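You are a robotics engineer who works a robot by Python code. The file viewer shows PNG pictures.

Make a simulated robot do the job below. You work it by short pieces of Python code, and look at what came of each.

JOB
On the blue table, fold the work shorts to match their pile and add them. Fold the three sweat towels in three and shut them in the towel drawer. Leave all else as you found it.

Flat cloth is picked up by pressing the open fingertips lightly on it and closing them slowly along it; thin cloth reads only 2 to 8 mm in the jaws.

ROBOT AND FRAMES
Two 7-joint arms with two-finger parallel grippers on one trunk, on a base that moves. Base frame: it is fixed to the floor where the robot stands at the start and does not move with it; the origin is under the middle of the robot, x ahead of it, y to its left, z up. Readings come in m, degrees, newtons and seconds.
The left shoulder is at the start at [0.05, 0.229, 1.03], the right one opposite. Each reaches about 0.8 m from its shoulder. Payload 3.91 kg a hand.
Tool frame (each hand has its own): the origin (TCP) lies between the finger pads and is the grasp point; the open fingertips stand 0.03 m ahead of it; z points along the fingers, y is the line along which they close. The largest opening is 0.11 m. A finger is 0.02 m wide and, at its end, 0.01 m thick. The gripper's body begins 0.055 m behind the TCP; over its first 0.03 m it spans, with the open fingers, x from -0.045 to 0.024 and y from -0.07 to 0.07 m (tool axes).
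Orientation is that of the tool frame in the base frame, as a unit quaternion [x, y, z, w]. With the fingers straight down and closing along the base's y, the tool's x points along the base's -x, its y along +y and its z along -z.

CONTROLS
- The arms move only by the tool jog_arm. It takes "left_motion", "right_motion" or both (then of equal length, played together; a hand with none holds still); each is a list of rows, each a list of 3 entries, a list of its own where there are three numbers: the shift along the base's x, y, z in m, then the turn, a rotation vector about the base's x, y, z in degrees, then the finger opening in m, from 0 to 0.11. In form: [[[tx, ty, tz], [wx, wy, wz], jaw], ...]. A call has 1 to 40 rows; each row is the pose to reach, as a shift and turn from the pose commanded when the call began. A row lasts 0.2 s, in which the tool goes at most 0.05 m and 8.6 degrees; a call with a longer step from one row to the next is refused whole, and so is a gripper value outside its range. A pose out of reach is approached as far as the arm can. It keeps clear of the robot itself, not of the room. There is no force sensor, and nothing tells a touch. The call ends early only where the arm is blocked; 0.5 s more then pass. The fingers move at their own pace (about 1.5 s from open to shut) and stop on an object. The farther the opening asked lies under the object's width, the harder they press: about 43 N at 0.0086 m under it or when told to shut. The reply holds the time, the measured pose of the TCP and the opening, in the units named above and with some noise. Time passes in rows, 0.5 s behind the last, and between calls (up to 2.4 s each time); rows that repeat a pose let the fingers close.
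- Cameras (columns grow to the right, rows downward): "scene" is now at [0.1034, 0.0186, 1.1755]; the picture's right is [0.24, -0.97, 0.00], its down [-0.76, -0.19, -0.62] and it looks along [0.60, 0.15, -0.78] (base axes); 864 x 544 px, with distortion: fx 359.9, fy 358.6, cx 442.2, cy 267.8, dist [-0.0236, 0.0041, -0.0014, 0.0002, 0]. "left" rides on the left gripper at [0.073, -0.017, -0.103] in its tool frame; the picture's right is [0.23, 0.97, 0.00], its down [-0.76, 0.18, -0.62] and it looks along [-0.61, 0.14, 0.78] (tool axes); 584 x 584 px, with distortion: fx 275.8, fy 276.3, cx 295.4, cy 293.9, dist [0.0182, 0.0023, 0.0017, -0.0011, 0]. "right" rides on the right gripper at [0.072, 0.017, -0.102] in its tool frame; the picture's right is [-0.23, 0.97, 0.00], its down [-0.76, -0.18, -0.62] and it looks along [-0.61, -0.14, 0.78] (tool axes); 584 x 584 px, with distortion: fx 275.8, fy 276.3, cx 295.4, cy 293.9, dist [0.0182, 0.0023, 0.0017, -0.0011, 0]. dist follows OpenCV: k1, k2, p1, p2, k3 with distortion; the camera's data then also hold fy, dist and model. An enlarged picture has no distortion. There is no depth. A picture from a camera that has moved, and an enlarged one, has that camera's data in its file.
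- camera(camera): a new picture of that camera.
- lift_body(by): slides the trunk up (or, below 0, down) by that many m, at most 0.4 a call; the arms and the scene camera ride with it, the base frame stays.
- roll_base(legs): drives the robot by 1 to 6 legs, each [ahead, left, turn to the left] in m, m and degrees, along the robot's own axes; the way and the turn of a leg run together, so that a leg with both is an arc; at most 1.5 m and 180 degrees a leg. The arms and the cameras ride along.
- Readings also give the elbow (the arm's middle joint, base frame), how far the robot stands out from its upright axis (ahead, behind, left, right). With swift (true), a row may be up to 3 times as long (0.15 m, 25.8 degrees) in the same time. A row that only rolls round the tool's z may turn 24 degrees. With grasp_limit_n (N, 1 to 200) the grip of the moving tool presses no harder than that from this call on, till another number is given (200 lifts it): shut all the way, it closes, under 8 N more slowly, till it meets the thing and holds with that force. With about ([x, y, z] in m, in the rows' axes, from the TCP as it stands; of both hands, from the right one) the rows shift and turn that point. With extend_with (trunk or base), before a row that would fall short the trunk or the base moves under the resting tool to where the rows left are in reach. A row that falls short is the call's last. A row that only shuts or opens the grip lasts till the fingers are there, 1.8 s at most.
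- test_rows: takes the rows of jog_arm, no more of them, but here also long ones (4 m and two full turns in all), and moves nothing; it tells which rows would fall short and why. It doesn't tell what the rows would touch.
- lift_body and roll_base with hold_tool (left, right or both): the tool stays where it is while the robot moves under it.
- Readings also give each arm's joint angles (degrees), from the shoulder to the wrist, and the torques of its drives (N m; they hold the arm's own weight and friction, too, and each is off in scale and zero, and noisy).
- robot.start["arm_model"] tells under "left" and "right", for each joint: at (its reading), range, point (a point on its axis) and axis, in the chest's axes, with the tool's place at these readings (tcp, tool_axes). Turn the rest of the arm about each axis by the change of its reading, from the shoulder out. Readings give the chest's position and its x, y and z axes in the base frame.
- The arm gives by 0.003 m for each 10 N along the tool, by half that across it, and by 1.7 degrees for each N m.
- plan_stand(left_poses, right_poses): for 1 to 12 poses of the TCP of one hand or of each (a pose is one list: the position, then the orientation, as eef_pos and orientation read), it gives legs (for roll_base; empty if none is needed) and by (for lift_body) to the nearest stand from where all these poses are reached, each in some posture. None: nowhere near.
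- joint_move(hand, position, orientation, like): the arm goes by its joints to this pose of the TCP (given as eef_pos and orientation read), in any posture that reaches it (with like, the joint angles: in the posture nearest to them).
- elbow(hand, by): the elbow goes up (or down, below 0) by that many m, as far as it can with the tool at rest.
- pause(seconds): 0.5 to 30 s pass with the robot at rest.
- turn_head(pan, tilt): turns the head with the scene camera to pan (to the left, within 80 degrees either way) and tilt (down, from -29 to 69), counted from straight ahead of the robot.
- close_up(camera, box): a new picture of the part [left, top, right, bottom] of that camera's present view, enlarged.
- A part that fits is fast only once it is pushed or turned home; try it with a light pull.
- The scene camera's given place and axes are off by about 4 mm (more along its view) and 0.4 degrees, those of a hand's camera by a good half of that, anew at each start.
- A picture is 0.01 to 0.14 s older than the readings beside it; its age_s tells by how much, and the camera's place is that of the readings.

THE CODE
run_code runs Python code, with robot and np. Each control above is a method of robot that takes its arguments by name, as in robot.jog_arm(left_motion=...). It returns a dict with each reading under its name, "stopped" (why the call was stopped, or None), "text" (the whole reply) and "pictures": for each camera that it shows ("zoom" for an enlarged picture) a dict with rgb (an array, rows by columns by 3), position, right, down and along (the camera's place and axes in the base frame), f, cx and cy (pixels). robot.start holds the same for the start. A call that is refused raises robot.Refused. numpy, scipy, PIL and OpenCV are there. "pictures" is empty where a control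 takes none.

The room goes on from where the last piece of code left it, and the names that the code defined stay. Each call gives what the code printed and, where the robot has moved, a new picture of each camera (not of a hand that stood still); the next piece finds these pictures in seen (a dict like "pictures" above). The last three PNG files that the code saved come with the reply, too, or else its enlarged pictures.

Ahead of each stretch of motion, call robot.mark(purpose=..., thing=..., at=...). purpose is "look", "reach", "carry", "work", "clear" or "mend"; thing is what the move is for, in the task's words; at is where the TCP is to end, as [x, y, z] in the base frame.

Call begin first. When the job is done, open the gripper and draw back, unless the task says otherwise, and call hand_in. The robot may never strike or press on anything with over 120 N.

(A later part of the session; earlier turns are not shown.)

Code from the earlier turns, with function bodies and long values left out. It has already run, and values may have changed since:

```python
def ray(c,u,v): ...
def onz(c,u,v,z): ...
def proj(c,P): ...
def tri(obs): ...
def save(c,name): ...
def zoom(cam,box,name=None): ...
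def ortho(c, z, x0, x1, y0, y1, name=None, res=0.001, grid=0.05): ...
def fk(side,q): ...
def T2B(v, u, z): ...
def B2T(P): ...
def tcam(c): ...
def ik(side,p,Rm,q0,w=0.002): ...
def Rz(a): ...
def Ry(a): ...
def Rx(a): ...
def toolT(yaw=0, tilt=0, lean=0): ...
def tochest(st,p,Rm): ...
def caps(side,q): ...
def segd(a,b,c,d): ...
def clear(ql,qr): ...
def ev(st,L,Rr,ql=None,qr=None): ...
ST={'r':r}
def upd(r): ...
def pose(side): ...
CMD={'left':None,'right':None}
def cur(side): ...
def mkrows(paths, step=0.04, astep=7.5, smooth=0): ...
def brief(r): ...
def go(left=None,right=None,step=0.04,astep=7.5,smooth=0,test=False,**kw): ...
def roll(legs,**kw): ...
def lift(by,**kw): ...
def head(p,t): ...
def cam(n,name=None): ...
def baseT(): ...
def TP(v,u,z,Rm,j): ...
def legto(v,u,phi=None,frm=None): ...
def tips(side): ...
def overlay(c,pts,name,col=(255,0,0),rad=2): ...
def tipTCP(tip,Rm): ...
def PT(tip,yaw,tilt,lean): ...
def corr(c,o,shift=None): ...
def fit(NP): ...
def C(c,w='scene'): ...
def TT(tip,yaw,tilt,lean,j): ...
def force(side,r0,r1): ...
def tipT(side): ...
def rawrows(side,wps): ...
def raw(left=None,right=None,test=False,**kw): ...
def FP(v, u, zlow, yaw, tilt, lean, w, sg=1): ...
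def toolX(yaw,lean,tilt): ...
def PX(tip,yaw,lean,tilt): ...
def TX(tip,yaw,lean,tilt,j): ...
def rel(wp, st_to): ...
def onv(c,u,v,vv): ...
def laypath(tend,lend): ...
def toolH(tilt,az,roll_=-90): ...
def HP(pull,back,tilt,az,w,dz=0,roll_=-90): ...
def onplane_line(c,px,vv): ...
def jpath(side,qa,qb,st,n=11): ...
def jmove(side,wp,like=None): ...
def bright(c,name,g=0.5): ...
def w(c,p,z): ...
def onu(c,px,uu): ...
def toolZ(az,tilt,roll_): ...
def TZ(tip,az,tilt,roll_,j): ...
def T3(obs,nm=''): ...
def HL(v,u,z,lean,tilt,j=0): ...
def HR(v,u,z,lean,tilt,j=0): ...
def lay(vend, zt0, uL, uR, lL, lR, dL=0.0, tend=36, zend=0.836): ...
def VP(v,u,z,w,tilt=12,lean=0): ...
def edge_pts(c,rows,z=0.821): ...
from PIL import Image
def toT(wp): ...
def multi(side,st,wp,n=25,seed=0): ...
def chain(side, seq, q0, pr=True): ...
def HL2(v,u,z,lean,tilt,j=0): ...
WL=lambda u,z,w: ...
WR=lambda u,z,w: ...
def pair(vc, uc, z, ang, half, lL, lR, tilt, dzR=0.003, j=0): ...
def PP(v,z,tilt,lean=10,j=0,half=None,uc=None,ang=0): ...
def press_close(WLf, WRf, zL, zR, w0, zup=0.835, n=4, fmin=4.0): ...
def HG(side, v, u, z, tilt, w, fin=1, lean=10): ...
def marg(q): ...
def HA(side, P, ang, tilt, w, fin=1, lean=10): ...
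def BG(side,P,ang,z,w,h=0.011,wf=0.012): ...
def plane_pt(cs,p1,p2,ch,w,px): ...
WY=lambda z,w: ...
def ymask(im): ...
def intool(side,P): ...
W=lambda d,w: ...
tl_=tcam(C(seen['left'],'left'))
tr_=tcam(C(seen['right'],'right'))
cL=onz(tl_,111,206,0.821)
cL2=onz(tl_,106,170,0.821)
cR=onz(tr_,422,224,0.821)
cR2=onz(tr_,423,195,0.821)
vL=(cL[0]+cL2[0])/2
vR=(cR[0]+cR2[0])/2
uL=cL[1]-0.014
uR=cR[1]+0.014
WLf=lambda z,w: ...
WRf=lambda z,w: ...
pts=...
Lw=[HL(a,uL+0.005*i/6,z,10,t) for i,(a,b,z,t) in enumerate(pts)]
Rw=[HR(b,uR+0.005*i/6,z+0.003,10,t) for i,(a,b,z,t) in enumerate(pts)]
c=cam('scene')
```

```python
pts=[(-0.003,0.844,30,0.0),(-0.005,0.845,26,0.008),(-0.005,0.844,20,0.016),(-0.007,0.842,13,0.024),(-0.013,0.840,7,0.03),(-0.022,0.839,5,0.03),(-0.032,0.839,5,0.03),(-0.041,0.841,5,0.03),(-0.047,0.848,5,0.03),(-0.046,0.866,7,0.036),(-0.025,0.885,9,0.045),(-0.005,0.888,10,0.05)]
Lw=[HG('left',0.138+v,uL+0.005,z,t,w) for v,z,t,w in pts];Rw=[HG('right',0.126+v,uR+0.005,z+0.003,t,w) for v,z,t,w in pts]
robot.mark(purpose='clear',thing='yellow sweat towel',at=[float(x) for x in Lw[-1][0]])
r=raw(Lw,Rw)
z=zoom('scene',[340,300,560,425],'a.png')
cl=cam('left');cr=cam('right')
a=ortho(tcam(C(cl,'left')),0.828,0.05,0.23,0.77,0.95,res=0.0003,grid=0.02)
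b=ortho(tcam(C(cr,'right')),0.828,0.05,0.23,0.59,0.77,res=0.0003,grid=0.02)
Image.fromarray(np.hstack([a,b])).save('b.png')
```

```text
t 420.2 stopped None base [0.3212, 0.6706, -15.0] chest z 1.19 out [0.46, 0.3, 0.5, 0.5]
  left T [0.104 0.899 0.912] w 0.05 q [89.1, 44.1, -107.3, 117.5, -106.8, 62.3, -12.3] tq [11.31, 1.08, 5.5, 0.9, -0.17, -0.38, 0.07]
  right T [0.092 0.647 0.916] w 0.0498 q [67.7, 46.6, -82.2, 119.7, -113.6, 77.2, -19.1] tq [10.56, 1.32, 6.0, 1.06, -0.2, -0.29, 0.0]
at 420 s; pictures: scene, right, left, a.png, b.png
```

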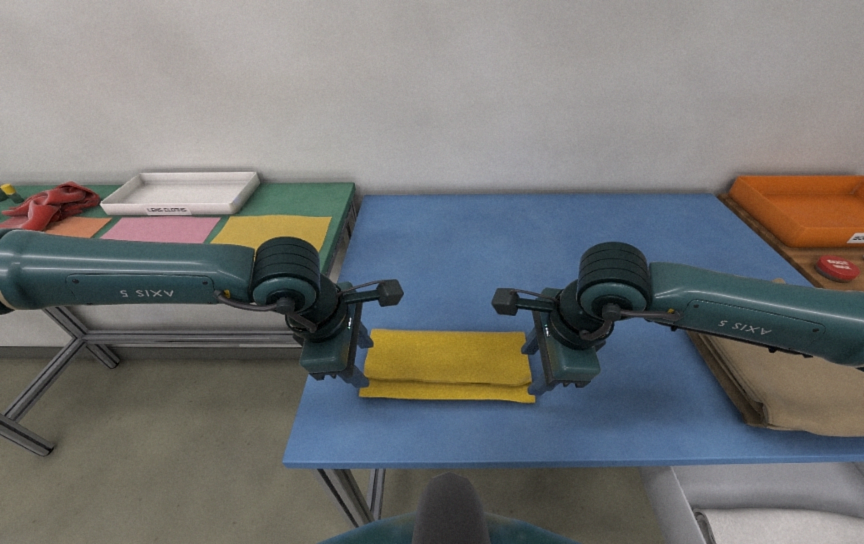

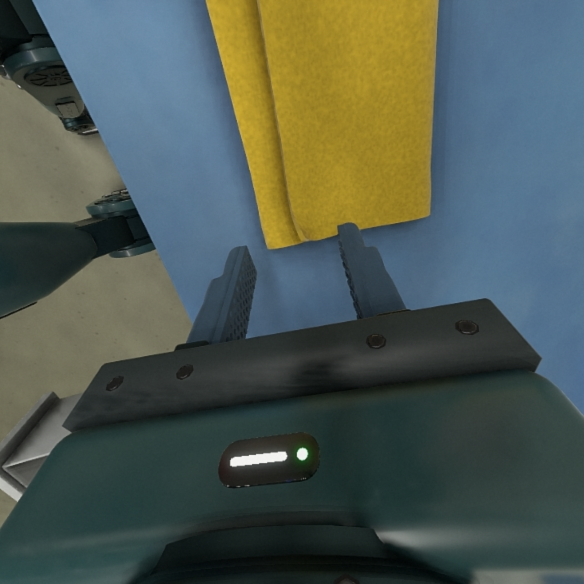

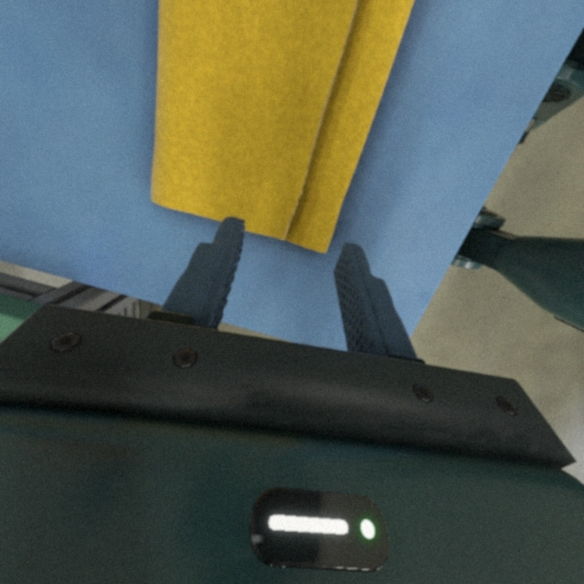

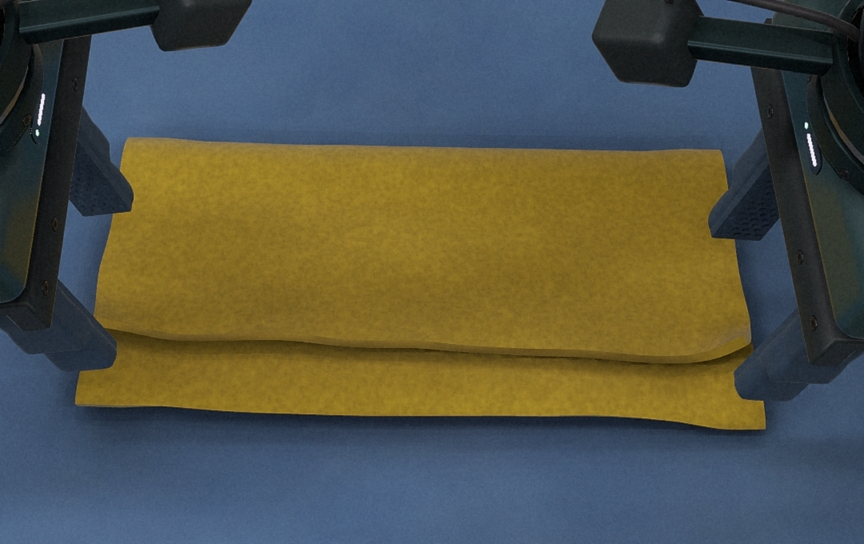

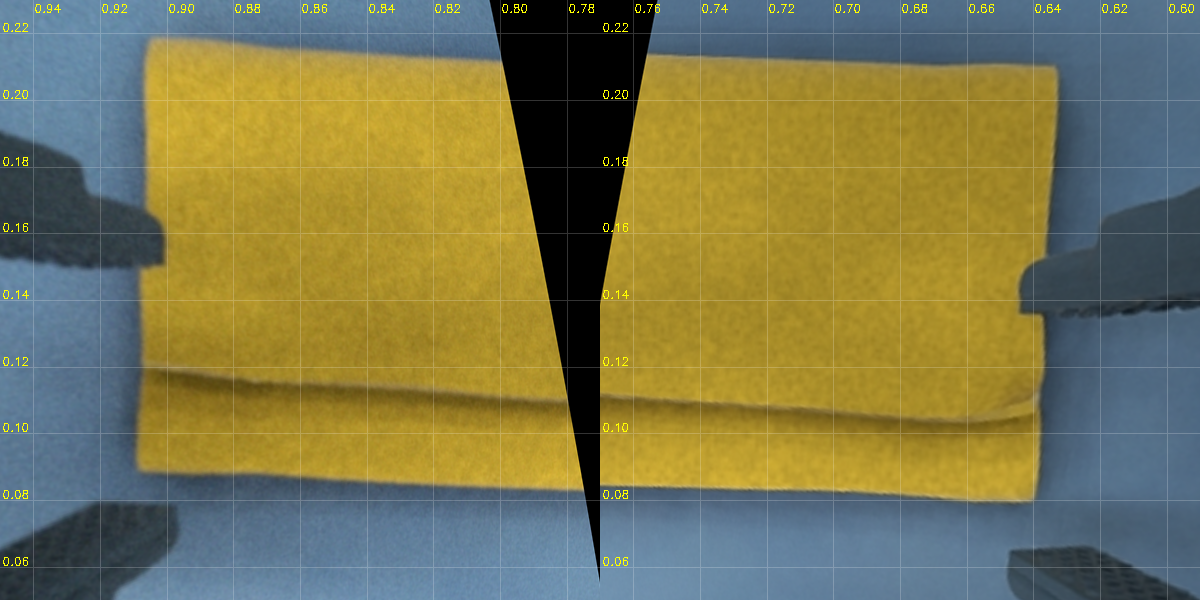

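```python
def BG2(side,P,ang,z,w,h=0.011,wf=0.012):
    we=max(w,wf);t=-min(np.degrees(np.arcsin(h/(we+0.01))),24)
    p,Rm,_=HA(side,[P[0],P[1],z],ang,t,we,-1);return (p,Rm,w)
PL=(0.182,0.884);PR=(0.175,0.658);AN=-1.8
ws=[0.036,0.030,0.024,0.018,0.012,0.004,0,0]
t=go([BG2('left',PL,AN,0.8275,w) for w in(0.042,0.012)],[BG2('right',PR,AN,0.8315,w) for w in(0.042,0.012)],test=True)
if 'every row' in t['text']:
    robot.mark(purpose='reach',thing='folded yellow sweat towel',at=[float(x) for x in BG2('left',PL,AN,0.8275,0.042)[0]])
    r0=go([HL(0.17,0.887,0.882,10,-4,0.042),BG2('left',PL,AN,0.858,0.042)],[HR(0.162,0.656,0.886,10,-4,0.042),BG2('right',PR,AN,0.862,0.042)],step=0.025,astep=6,smooth=1)
    r1=go([BG2('left',PL,AN,0.8275,0.042)],[BG2('right',PR,AN,0.8315,0.042)],step=0.01)
    print(force('left',r0,r1),force('right',r0,r1),tipT('left'),tipT('right'))
```

```text
every row is in reach
t 421.6 stopped None base [0.3212, 0.6706, -15.0] chest z 1.1901 out [0.61, 0.3, 0.4, 0.41]
  left T [0.21  0.888 0.882] w 0.0416 q [82.2, 23.8, -100.9, 67.2, -75.0, 76.8, -49.5] tq [15.9, 1.18, 5.25, -0.03, 0.19, -0.1, 0.07]
  right T [0.202 0.651 0.887] w 0.0416 q [71.4, 25.6, -81.0, 69.5, -90.0, 86.8, -45.8] tq [15.13, 0.15, 6.04, 0.71, 0.38, 0.01, 0.05]
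t 422.7 stopped None base [0.3212, 0.6706, -15.0] chest z 1.1902 out [0.61, 0.3, 0.4, 0.41]
  left T [0.209 0.888 0.854] w 0.0416 q [79.2, 22.4, -101.5, 64.3, -76.1, 74.4, -51.3] tq [13.22, -0.03, 4.09, 0.06, 0.12, -0.04, -0.04]
  right T [0.202 0.652 0.858] w 0.0416 q [69.0, 24.6, -81.9, 67.1, -91.4, 83.9, -47.4] tq [12.85, 0.04, 4.96, 0.49, 0.0, -0.26, -0.1]
[1.  0.7 4.7] [-0.9 -0.6  5.2] [0.203 0.883 0.825] [0.196 0.657 0.829]
at 423 s; pictures: scene, right, left
```

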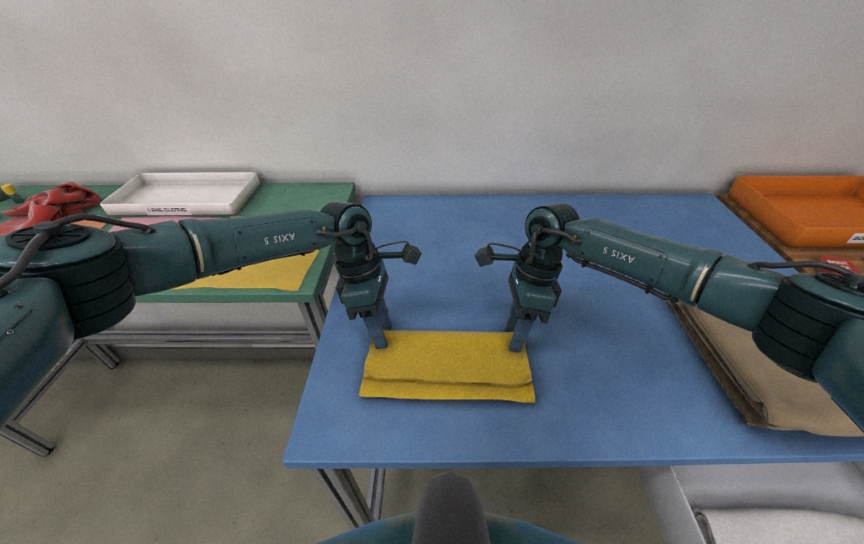

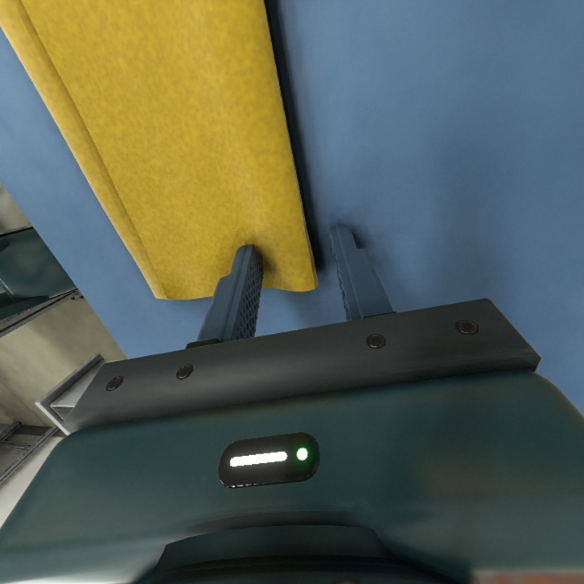

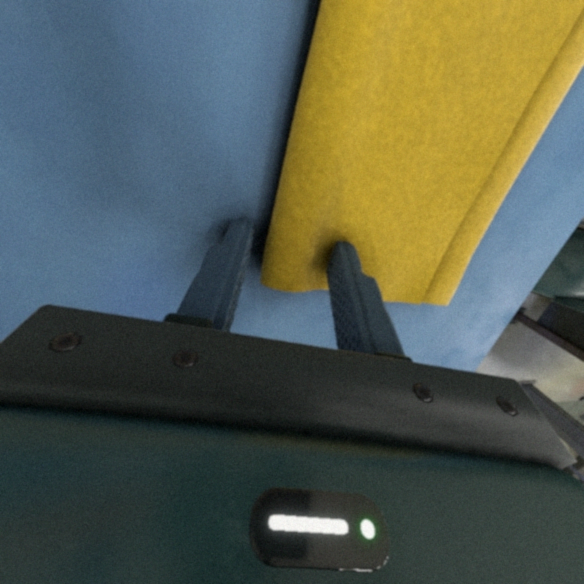

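```python
r=raw([BG2('left',PL,AN,0.8272,w) for w in ws],[BG2('right',PR,AN,0.8312,w) for w in ws])
z1=zoom('left',[200,150,400,350]);z2=zoom('right',[190,150,390,350])
Image.fromarray(np.hstack([z1['rgb'],z2['rgb']])).save('a.png')
```

```text
t 425.1 stopped None base [0.3212, 0.6706, -15.0] chest z 1.19 out [0.64, 0.3, 0.36, 0.38]
  left T [0.201 0.889 0.854] w 0.0078 q [77.1, 16.6, -100.0, 51.0, -69.1, 86.3, -57.6] tq [12.65, 0.3, 2.88, -0.06, -0.07, 0.1, -0.02]
  right T [0.193 0.652 0.858] w 0.0099 q [69.1, 19.0, -81.3, 54.8, -84.7, 93.2, -52.7] tq [13.34, -0.22, 3.7, 0.14, 0.04, 0.07, -0.01]
at 425 s; pictures: scene, right, left, a.png
```

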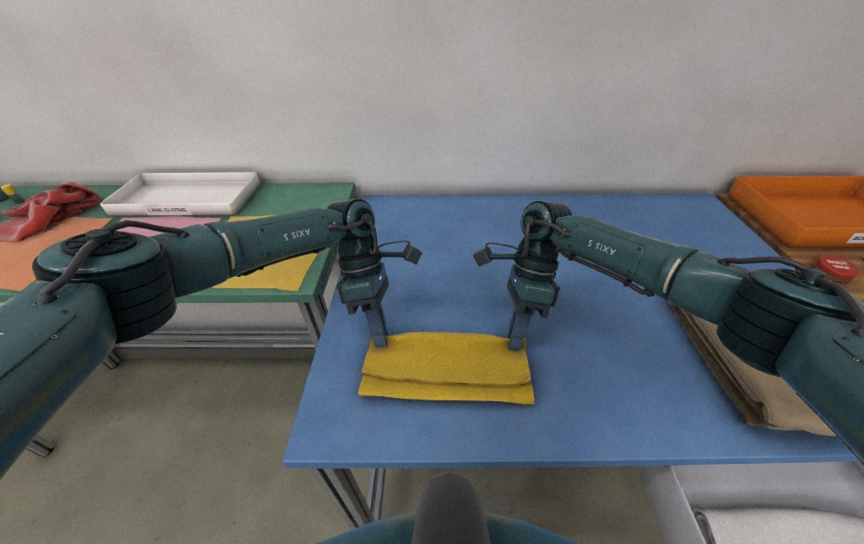

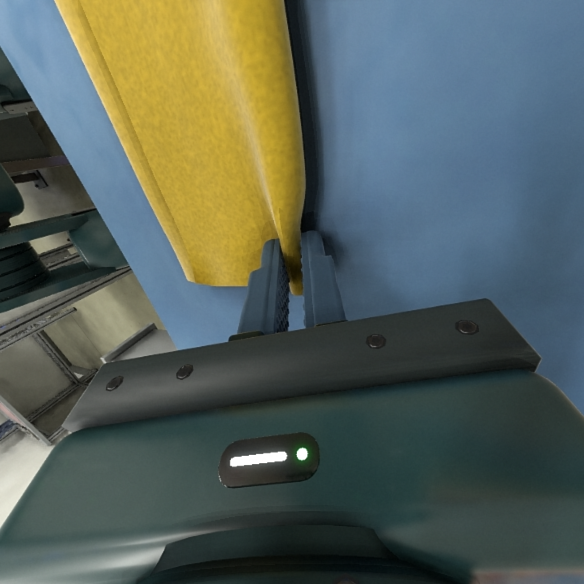

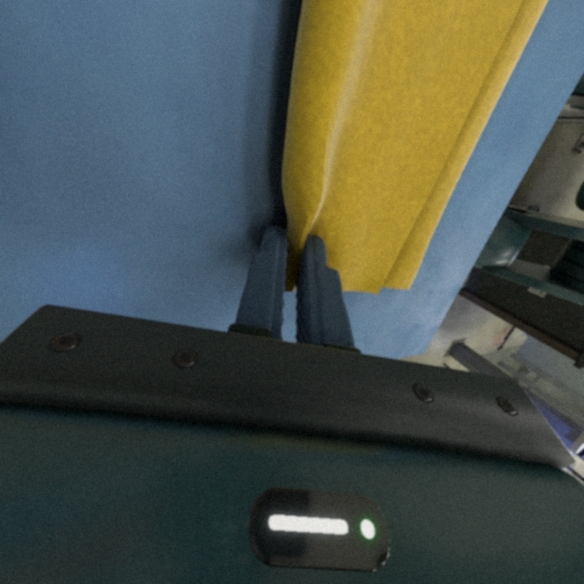

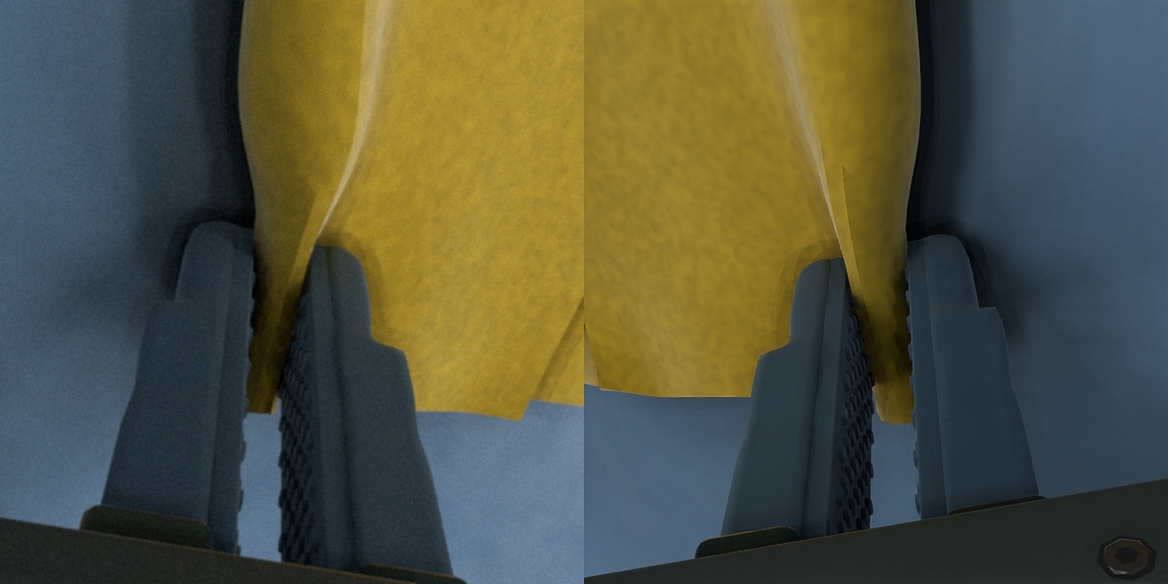

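```python
tl=B2T(CMD['left'][0]+0.03*CMD['left'][1][:,2]);tr=B2T(CMD['right'][0]+0.03*CMD['right'][1][:,2]);mid=(tl+tr)/2;HF=np.linalg.norm((tl-tr)[:2])/2;print(mid,HF)
pp=[pair(mid[0]-0.004,mid[1],0.845,AN,HF,10,10,-24,0.004),pair(mid[0]-0.028,mid[1],0.885,AN,HF,10,10,-18,0.004),pair(mid[0]-0.055,mid[1]+0.003,0.925,-1,HF,10,10,-10,0.004),pair(0.11,0.772,0.965,-1,HF,10,10,-5,0.004)]
robot.mark(purpose='carry',thing='folded yellow sweat towel to the towel drawer',at=[float(x) for x in T2B(-0.17,0.385,0.735)])
r=go([p[0] for p in pp],[p[1] for p in pp],step=[0.015,0.02,0.022,0.022],smooth=1)
z=zoom('scene',[330,210,570,360],'a.png')
```

```text
[0.184 0.771 0.827] 0.11305419054595017
t 427.4 stopped None base [0.3212, 0.6706, -15.0] chest z 1.1902 out [0.49, 0.3, 0.48, 0.48]
  left T [0.115 0.891 0.995] w 0.0069 q [96.1, 40.1, -99.2, 106.0, -77.8, 76.6, -25.8] tq [12.84, 0.57, 5.96, -0.47, -0.01, -0.29, -0.03]
  right T [0.111 0.654 0.999] w 0.0092 q [77.7, 40.1, -75.6, 106.7, -88.5, 91.6, -23.6] tq [12.68, 0.42, 6.83, -0.23, 0.21, -0.09, -0.03]
at 427 s; pictures: scene, right, left, a.png
```

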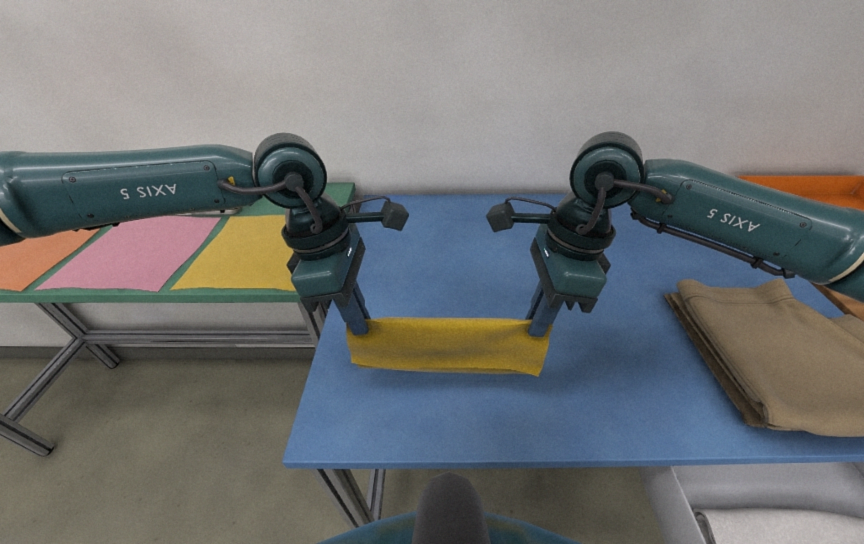

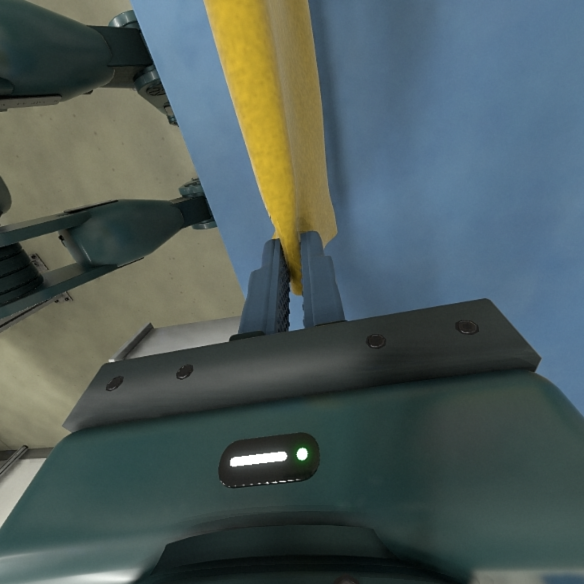

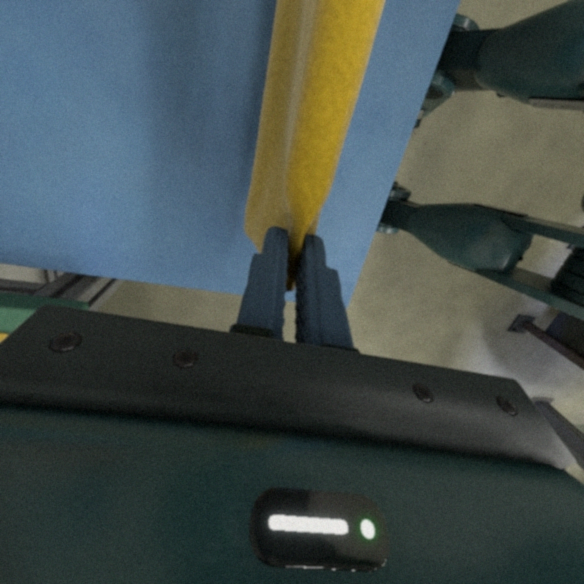

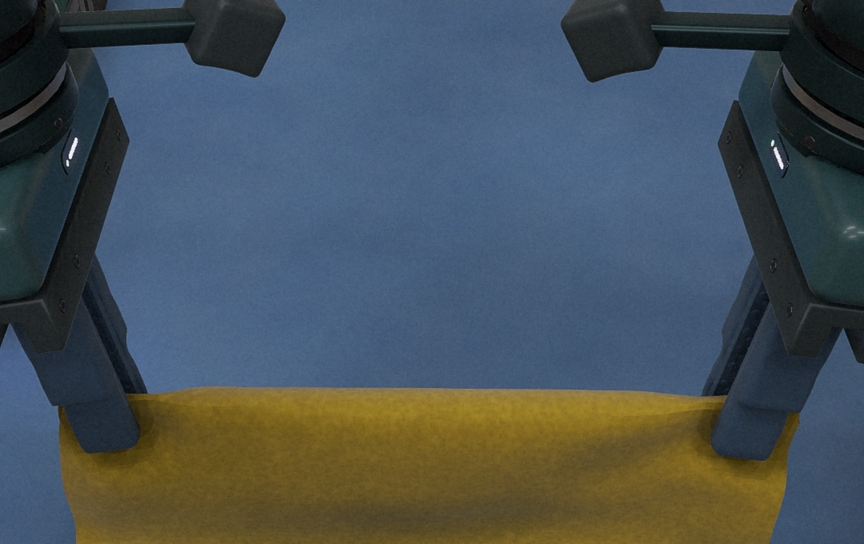

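```python
print(baseT(),tipT('left'),tipT('right'),ST['r']['left_grip_width'],ST['r']['right_grip_width'],HF)
z=zoom('scene',[330,280,570,420],'a.png')
cl=cam('left');cr=cam('right')
Image.fromarray(np.hstack([cl['rgb'],cr['rgb']])).save('b.png')
```

```text
[-0.31   0.779 -1.   ] [0.113 0.885 0.965] [0.108 0.659 0.969] 0.0069 0.0092 0.11305419054595017
at 429 s; pictures: a.png, b.png
```

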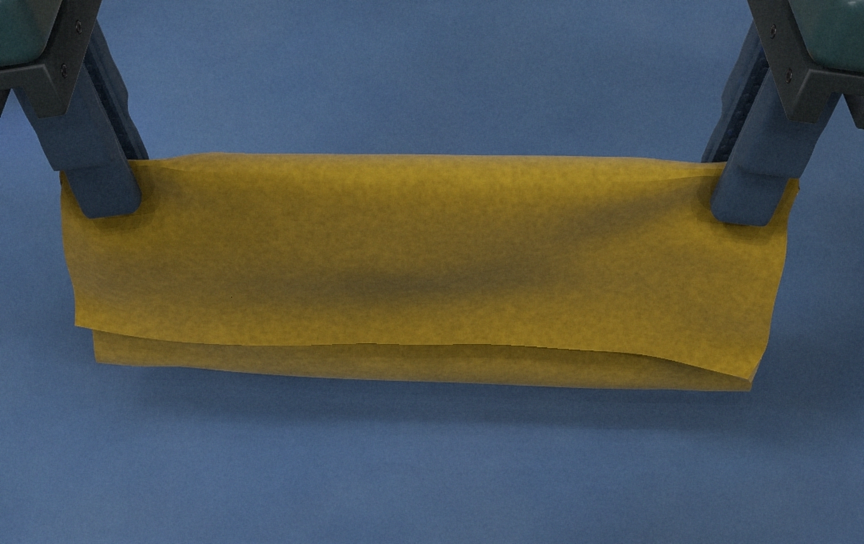

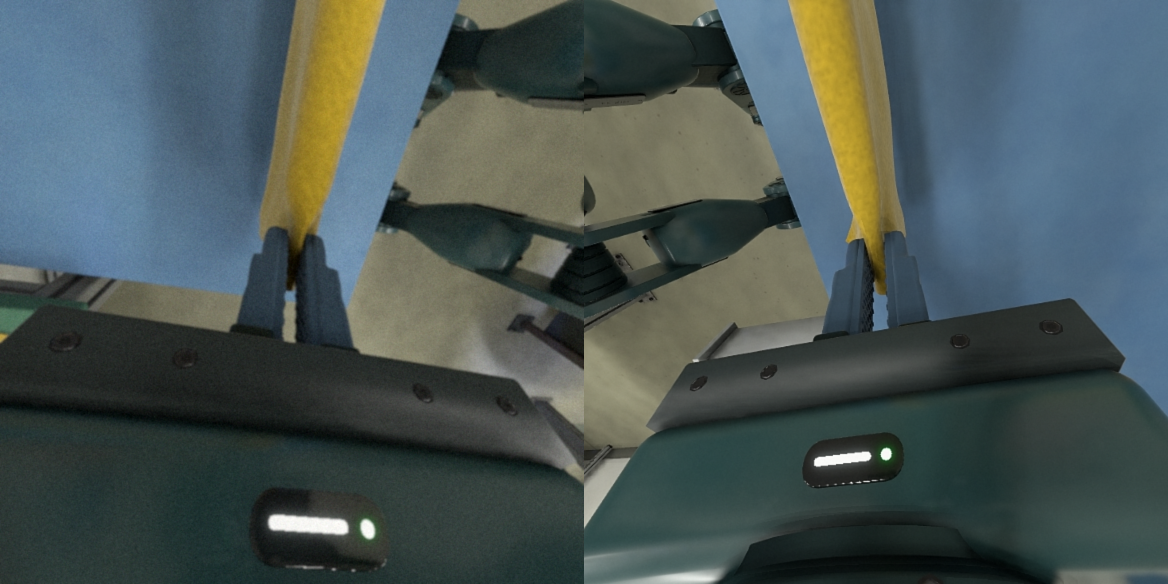

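```python
b1=(-0.655,0.70,0)
r=roll([legto(*b1),legto(-0.655,0.267,0,frm=b1)])
print(baseT(),tipT('left'),tipT('right'))
head(0,52);c=cam('scene')
z=zoom('scene',[300,200,600,400],'a.png')
ortho(tcam(C(z)),0.705,-0.33,0.02,0.05,0.48,'c.png',res=0.0005,grid=0.02)
```

```text
t 435.4 stopped None base [-0.1351, 0.2508, -13.8] chest z 1.1901 out [0.49, 0.3, 0.48, 0.48]
  left T [-0.228  0.378  0.994] w 0.0069 q [96.0, 40.1, -99.3, 106.2, -78.1, 76.4, -25.8] tq [12.81, 0.66, 6.26, -0.76, 0.08, -0.22, -0.03]
  right T [-0.229  0.14   0.998] w 0.0092 q [77.7, 40.1, -75.6, 106.7, -88.5, 91.6, -23.7] tq [12.48, 0.35, 6.34, -0.16, 0.08, -0.13, -0.02]
[-0.652  0.261  0.2  ] [-0.231  0.372  0.964] [-0.231  0.145  0.969]
at 437 s; pictures: scene, right, left, a.png, c.png
```

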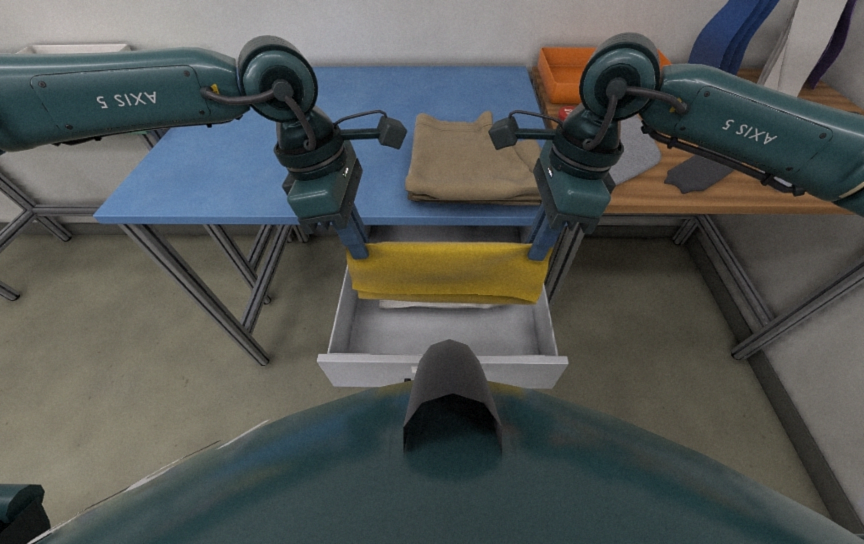

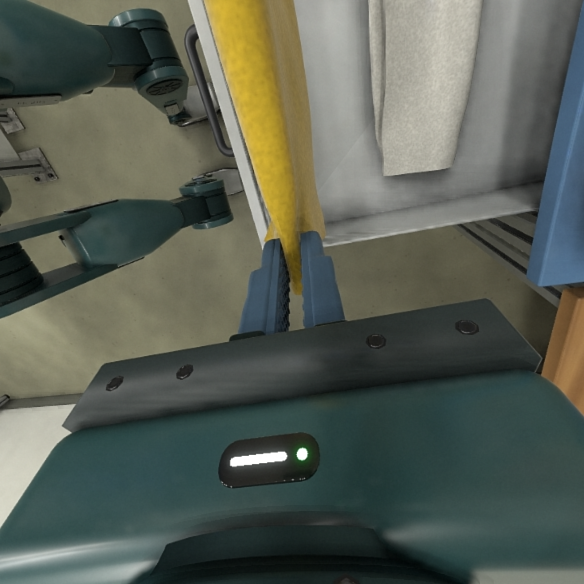

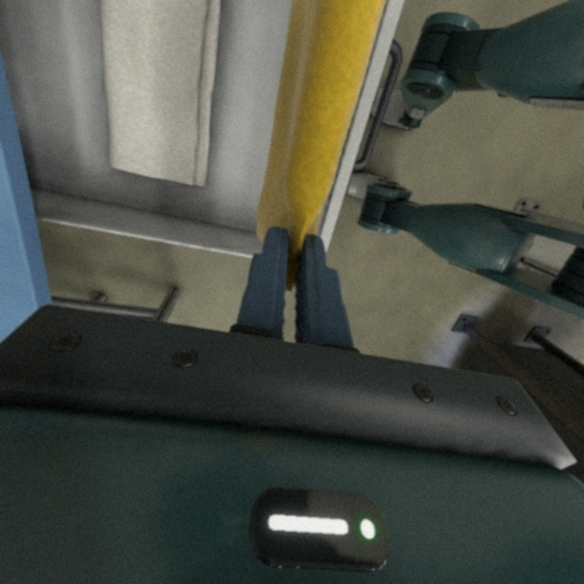

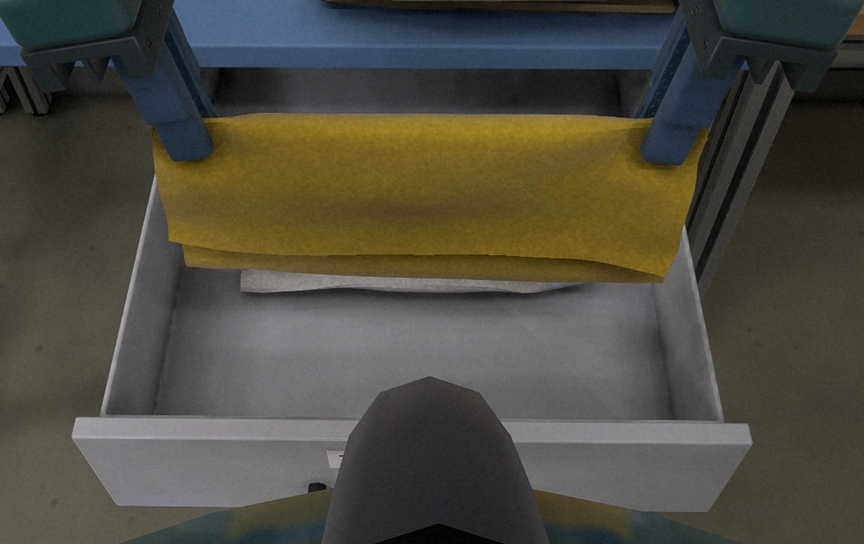

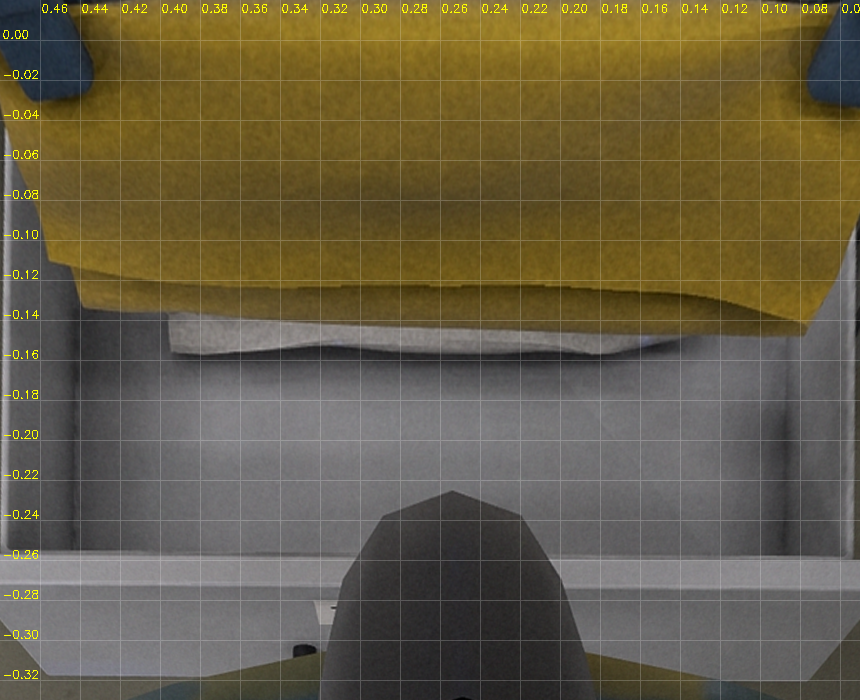

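```python
bl=T3([(z,'scene',(185,266)),(seen['left'],'left',(257,236))],'bl');br=T3([(z,'scene',(667,282)),(seen['right'],'right',(325,236))],'br')
print(onv(C(z),185,266,-0.22),onv(C(z),667,282,-0.22))
UD=0.267
pts=[(-0.25,0.90,-7,8),(-0.268,0.84,-10,6),(-0.272,0.805,-12,5),(-0.252,0.778,-14,4),(-0.222,0.742,-16,4),(-0.198,0.718,-17,4),(-0.190,0.710,-17,4)]
Lw=[HL(v,UD+HF,zz,l,t) for v,zz,t,l in pts];Rw=[HR(v,UD-HF,zz+0.004,l,t) for v,zz,t,l in pts]
sp=[0.03,0.025,0.018,0.015,0.018,0.018,0.01]
t=go(Lw,Rw,step=sp,smooth=1,test=True)
```

```text
bl [-0.219  0.406  0.837] [0.004 0.004]
br [-0.225  0.111  0.829] [0.002 0.002]
[-0.22   0.402  0.837] [-0.22  0.11  0.82]
every row is in reach
at 437 s; pictures: scene
```

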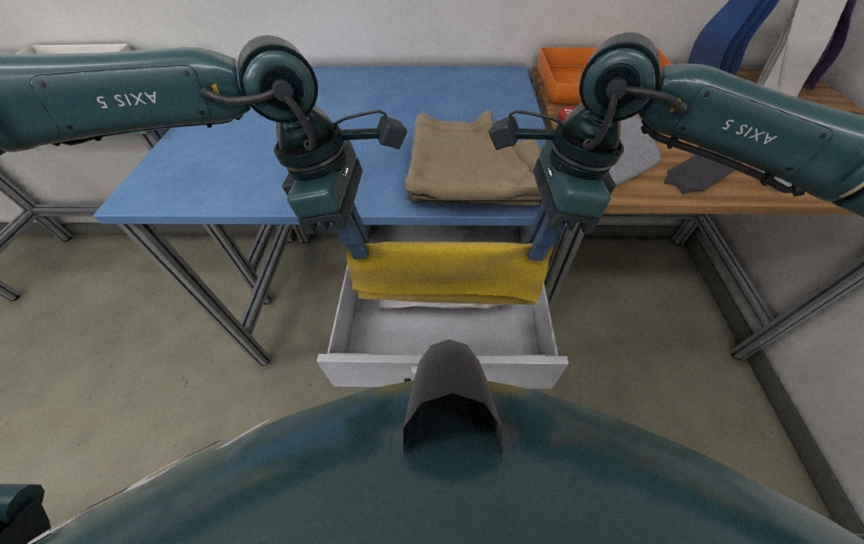

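```python
pts=[(-0.238,0.90,-6,8),(-0.244,0.835,-8,6),(-0.264,0.800,-10,5),(-0.264,0.788,-11,5),(-0.247,0.768,-13,4),(-0.219,0.738,-16,4),(-0.197,0.717,-17,4),(-0.188,0.710,-17,4)]
Lw=[HL(v,UD+HF,zz,l,t) for v,zz,t,l in pts];Rw=[HR(v,UD-HF,zz+0.004,l,t) for v,zz,t,l in pts]
sp=[0.028,0.025,0.016,0.012,0.014,0.016,0.016,0.01]
r=go(Lw,Rw,step=sp,smooth=1)
print(tipT('left'),tipT('right'))
z=zoom('scene',[300,200,600,400],'a.png')
```

```text
t 441.0 stopped None base [-0.135, 0.2511, -13.8] chest z 1.1894 out [0.58, 0.3, 0.37, 0.36]
  left T [-0.18   0.382  0.739] w 0.0067 q [68.4, 16.8, -106.7, 56.6, -80.7, 70.0, -51.6] tq [14.86, 0.75, 4.13, 0.3, 0.2, 0.23, 0.0]
  right T [-0.179  0.151  0.743] w 0.009 q [59.6, 16.7, -87.2, 56.3, -97.0, 79.4, -50.5] tq [14.17, -0.46, 4.84, 0.66, 0.19, 0.22, -0.07]
[-0.188  0.38   0.71 ] [-0.188  0.153  0.714]
at 441 s; pictures: scene, right, left, a.png
```

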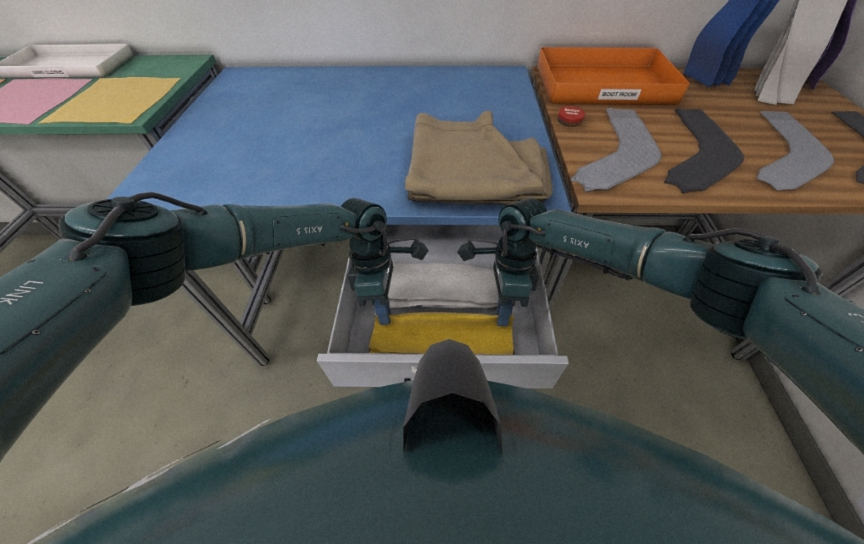

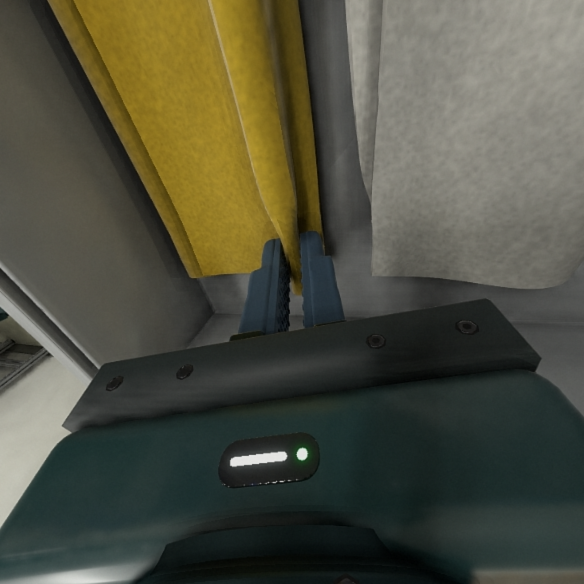

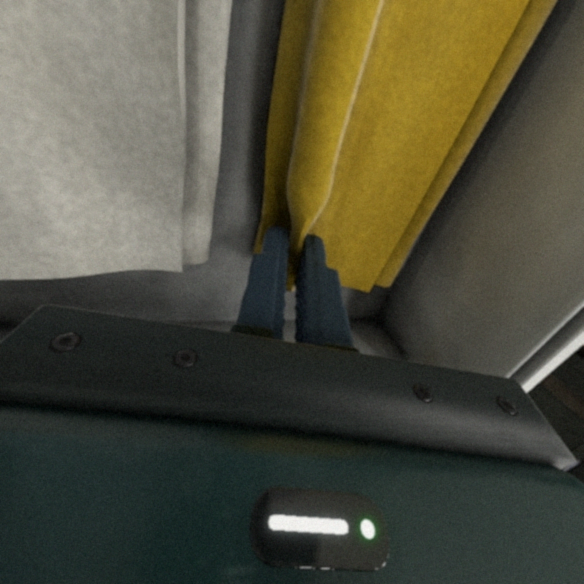

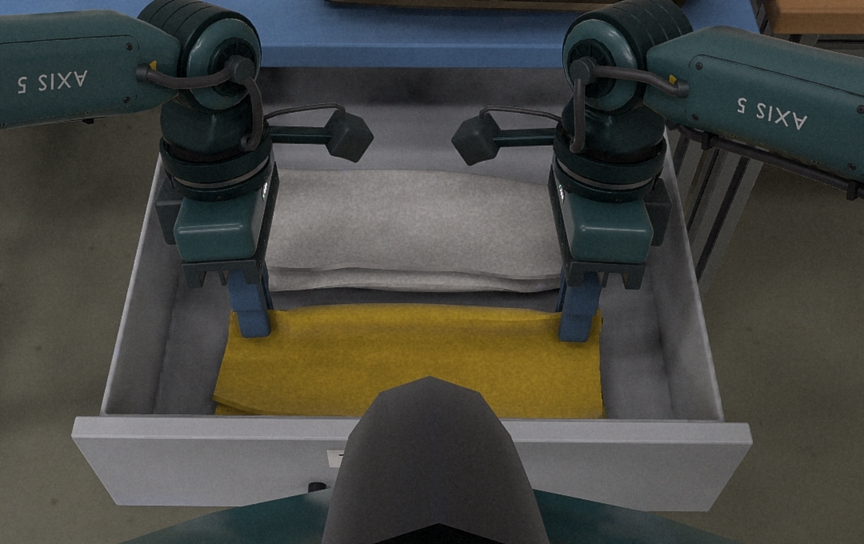

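```python
pts=[(-0.187,0.713,-15,0.0),(-0.184,0.714,-11,0.0),(-0.184,0.715,-5,0.016),(-0.184,0.717,0,0.026),(-0.182,0.719,2,0.034),(-0.175,0.723,2,0.036),(-0.168,0.731,2,0.036),(-0.166,0.75,3,0.036),(-0.168,0.79,4,0.036),(-0.172,0.835,5,0.036),(-0.176,0.88,6,0.036)]
Lw=[HG('left',v,UD+HF,zz,t,w,-1,lean=4+6*max(0,(zz-0.75)/0.13)) for v,zz,t,w in pts];Rw=[HG('right',v,UD-HF,zz+0.004,t,w,-1,lean=4+6*max(0,(zz-0.75)/0.13)) for v,zz,t,w in pts]
robot.mark(purpose='clear',thing='yellow sweat towel',at=[float(x) for x in Lw[-1][0]])
r=raw(Lw,Rw)
z=zoom('scene',[320,230,580,390],'a.png')
cl=cam('left');cr=cam('right')
a=ortho(tcam(C(cl,'left')),0.707,-0.31,-0.02,0.25,0.46,res=0.0004,grid=0.02)
b=ortho(tcam(C(cr,'right')),0.707,-0.31,-0.02,0.07,0.28,res=0.0004,grid=0.02)
Image.fromarray(np.hstack([a,b])).save('b.png')
```

```text
t 443.8 stopped None base [-0.135, 0.2511, -13.8] chest z 1.1903 out [0.54, 0.3, 0.46, 0.46]
  left T [-0.161  0.386  0.912] w 0.0357 q [89.0, 36.4, -105.3, 96.2, -92.8, 62.7, -30.3] tq [13.25, 0.04, 5.93, -0.31, 0.09, -0.2, -0.06]
  right T [-0.16   0.149  0.916] w 0.0361 q [72.1, 35.6, -81.9, 95.7, -104.6, 77.5, -31.2] tq [12.78, -0.09, 6.32, 0.49, 0.1, -0.24, -0.06]
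at 444 s; pictures: scene, right, left, a.png, b.png
```

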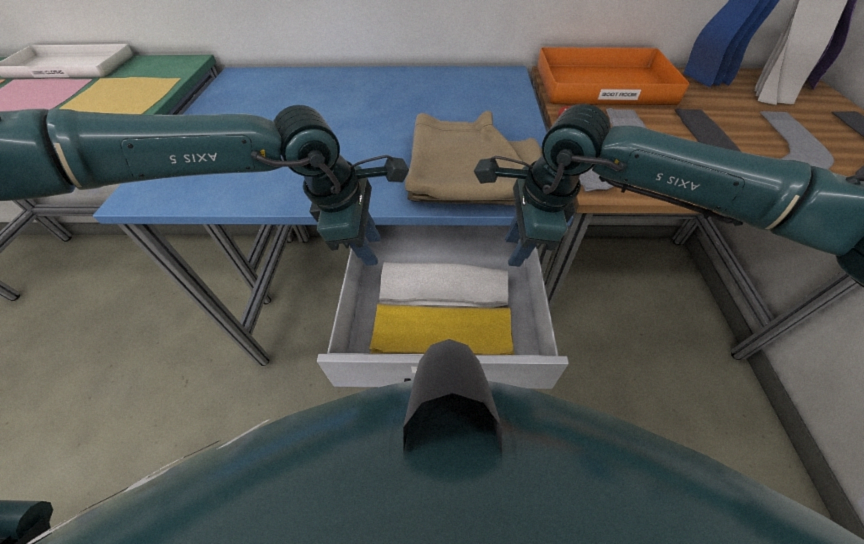

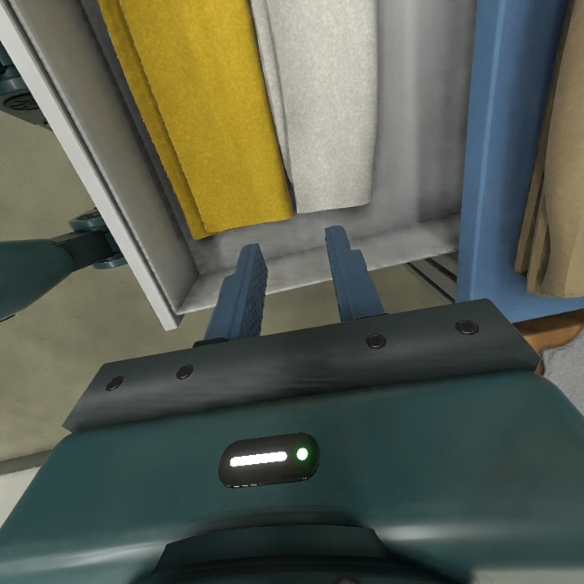

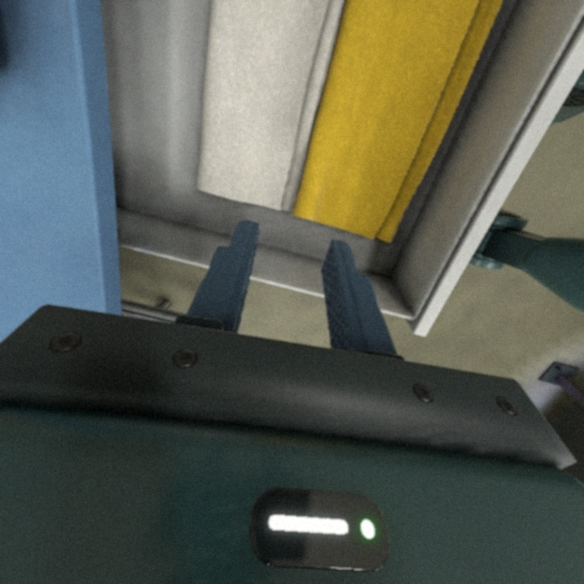

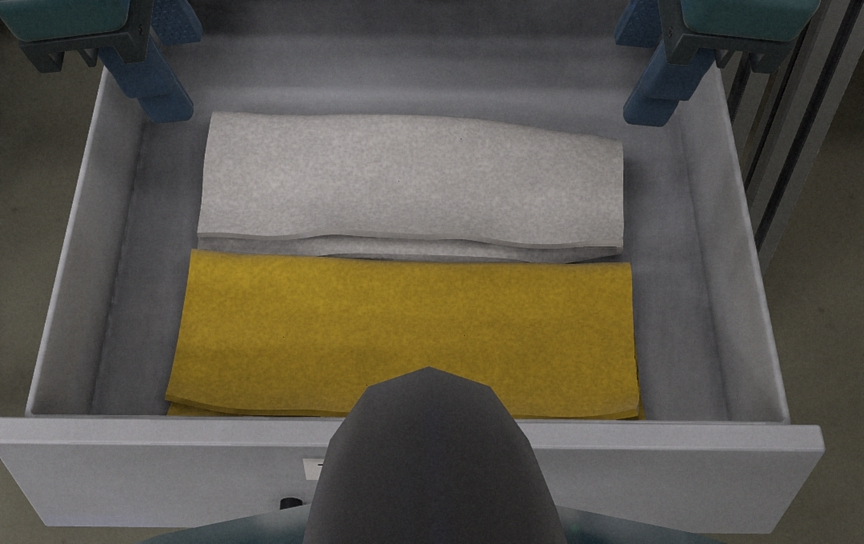

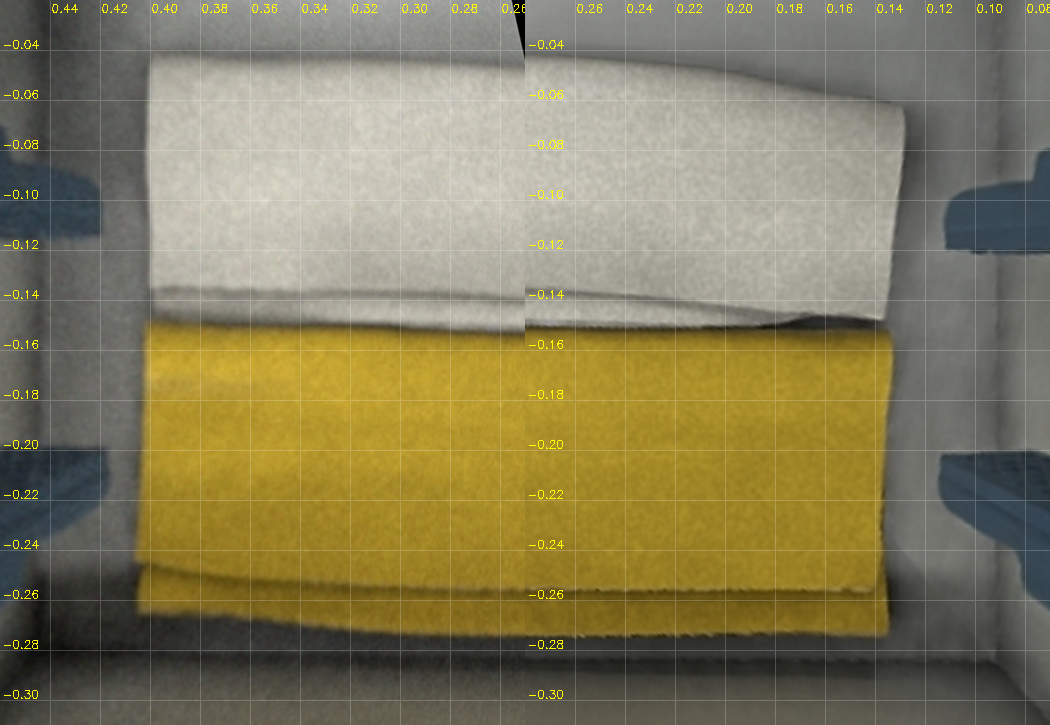

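```python
robot.mark(purpose='reach',thing='red sweat towel',at=[float(x) for x in T2B(0.55,1.78,0.9)])
r=lift(1.27-ST['r']['chest position'][2])
head(62,25);cR0=cam('scene')
zR0=zoom('scene',[370,190,560,310],'a.png')
print(tipT('left'),tipT('right'))
```

```text
t 445.4 stopped None base [-0.135, 0.2511, -13.8] chest z 1.2698 out [0.54, 0.3, 0.46, 0.46]
  left T [-0.161  0.385  0.99 ] w 0.0357 q [89.6, 36.2, -106.4, 96.0, -92.3, 62.0, -30.4] tq [13.74, 1.27, 6.5, 0.21, 0.12, -0.16, 0.05]
  right T [-0.161  0.148  0.994] w 0.0361 q [72.8, 35.7, -82.8, 95.7, -104.1, 76.9, -31.1] tq [13.81, 0.93, 6.8, 1.16, 0.1, -0.14, 0.08]
[-0.158  0.38   0.962] [-0.158  0.153  0.966]
at 447 s; pictures: scene, right, left, a.png
```

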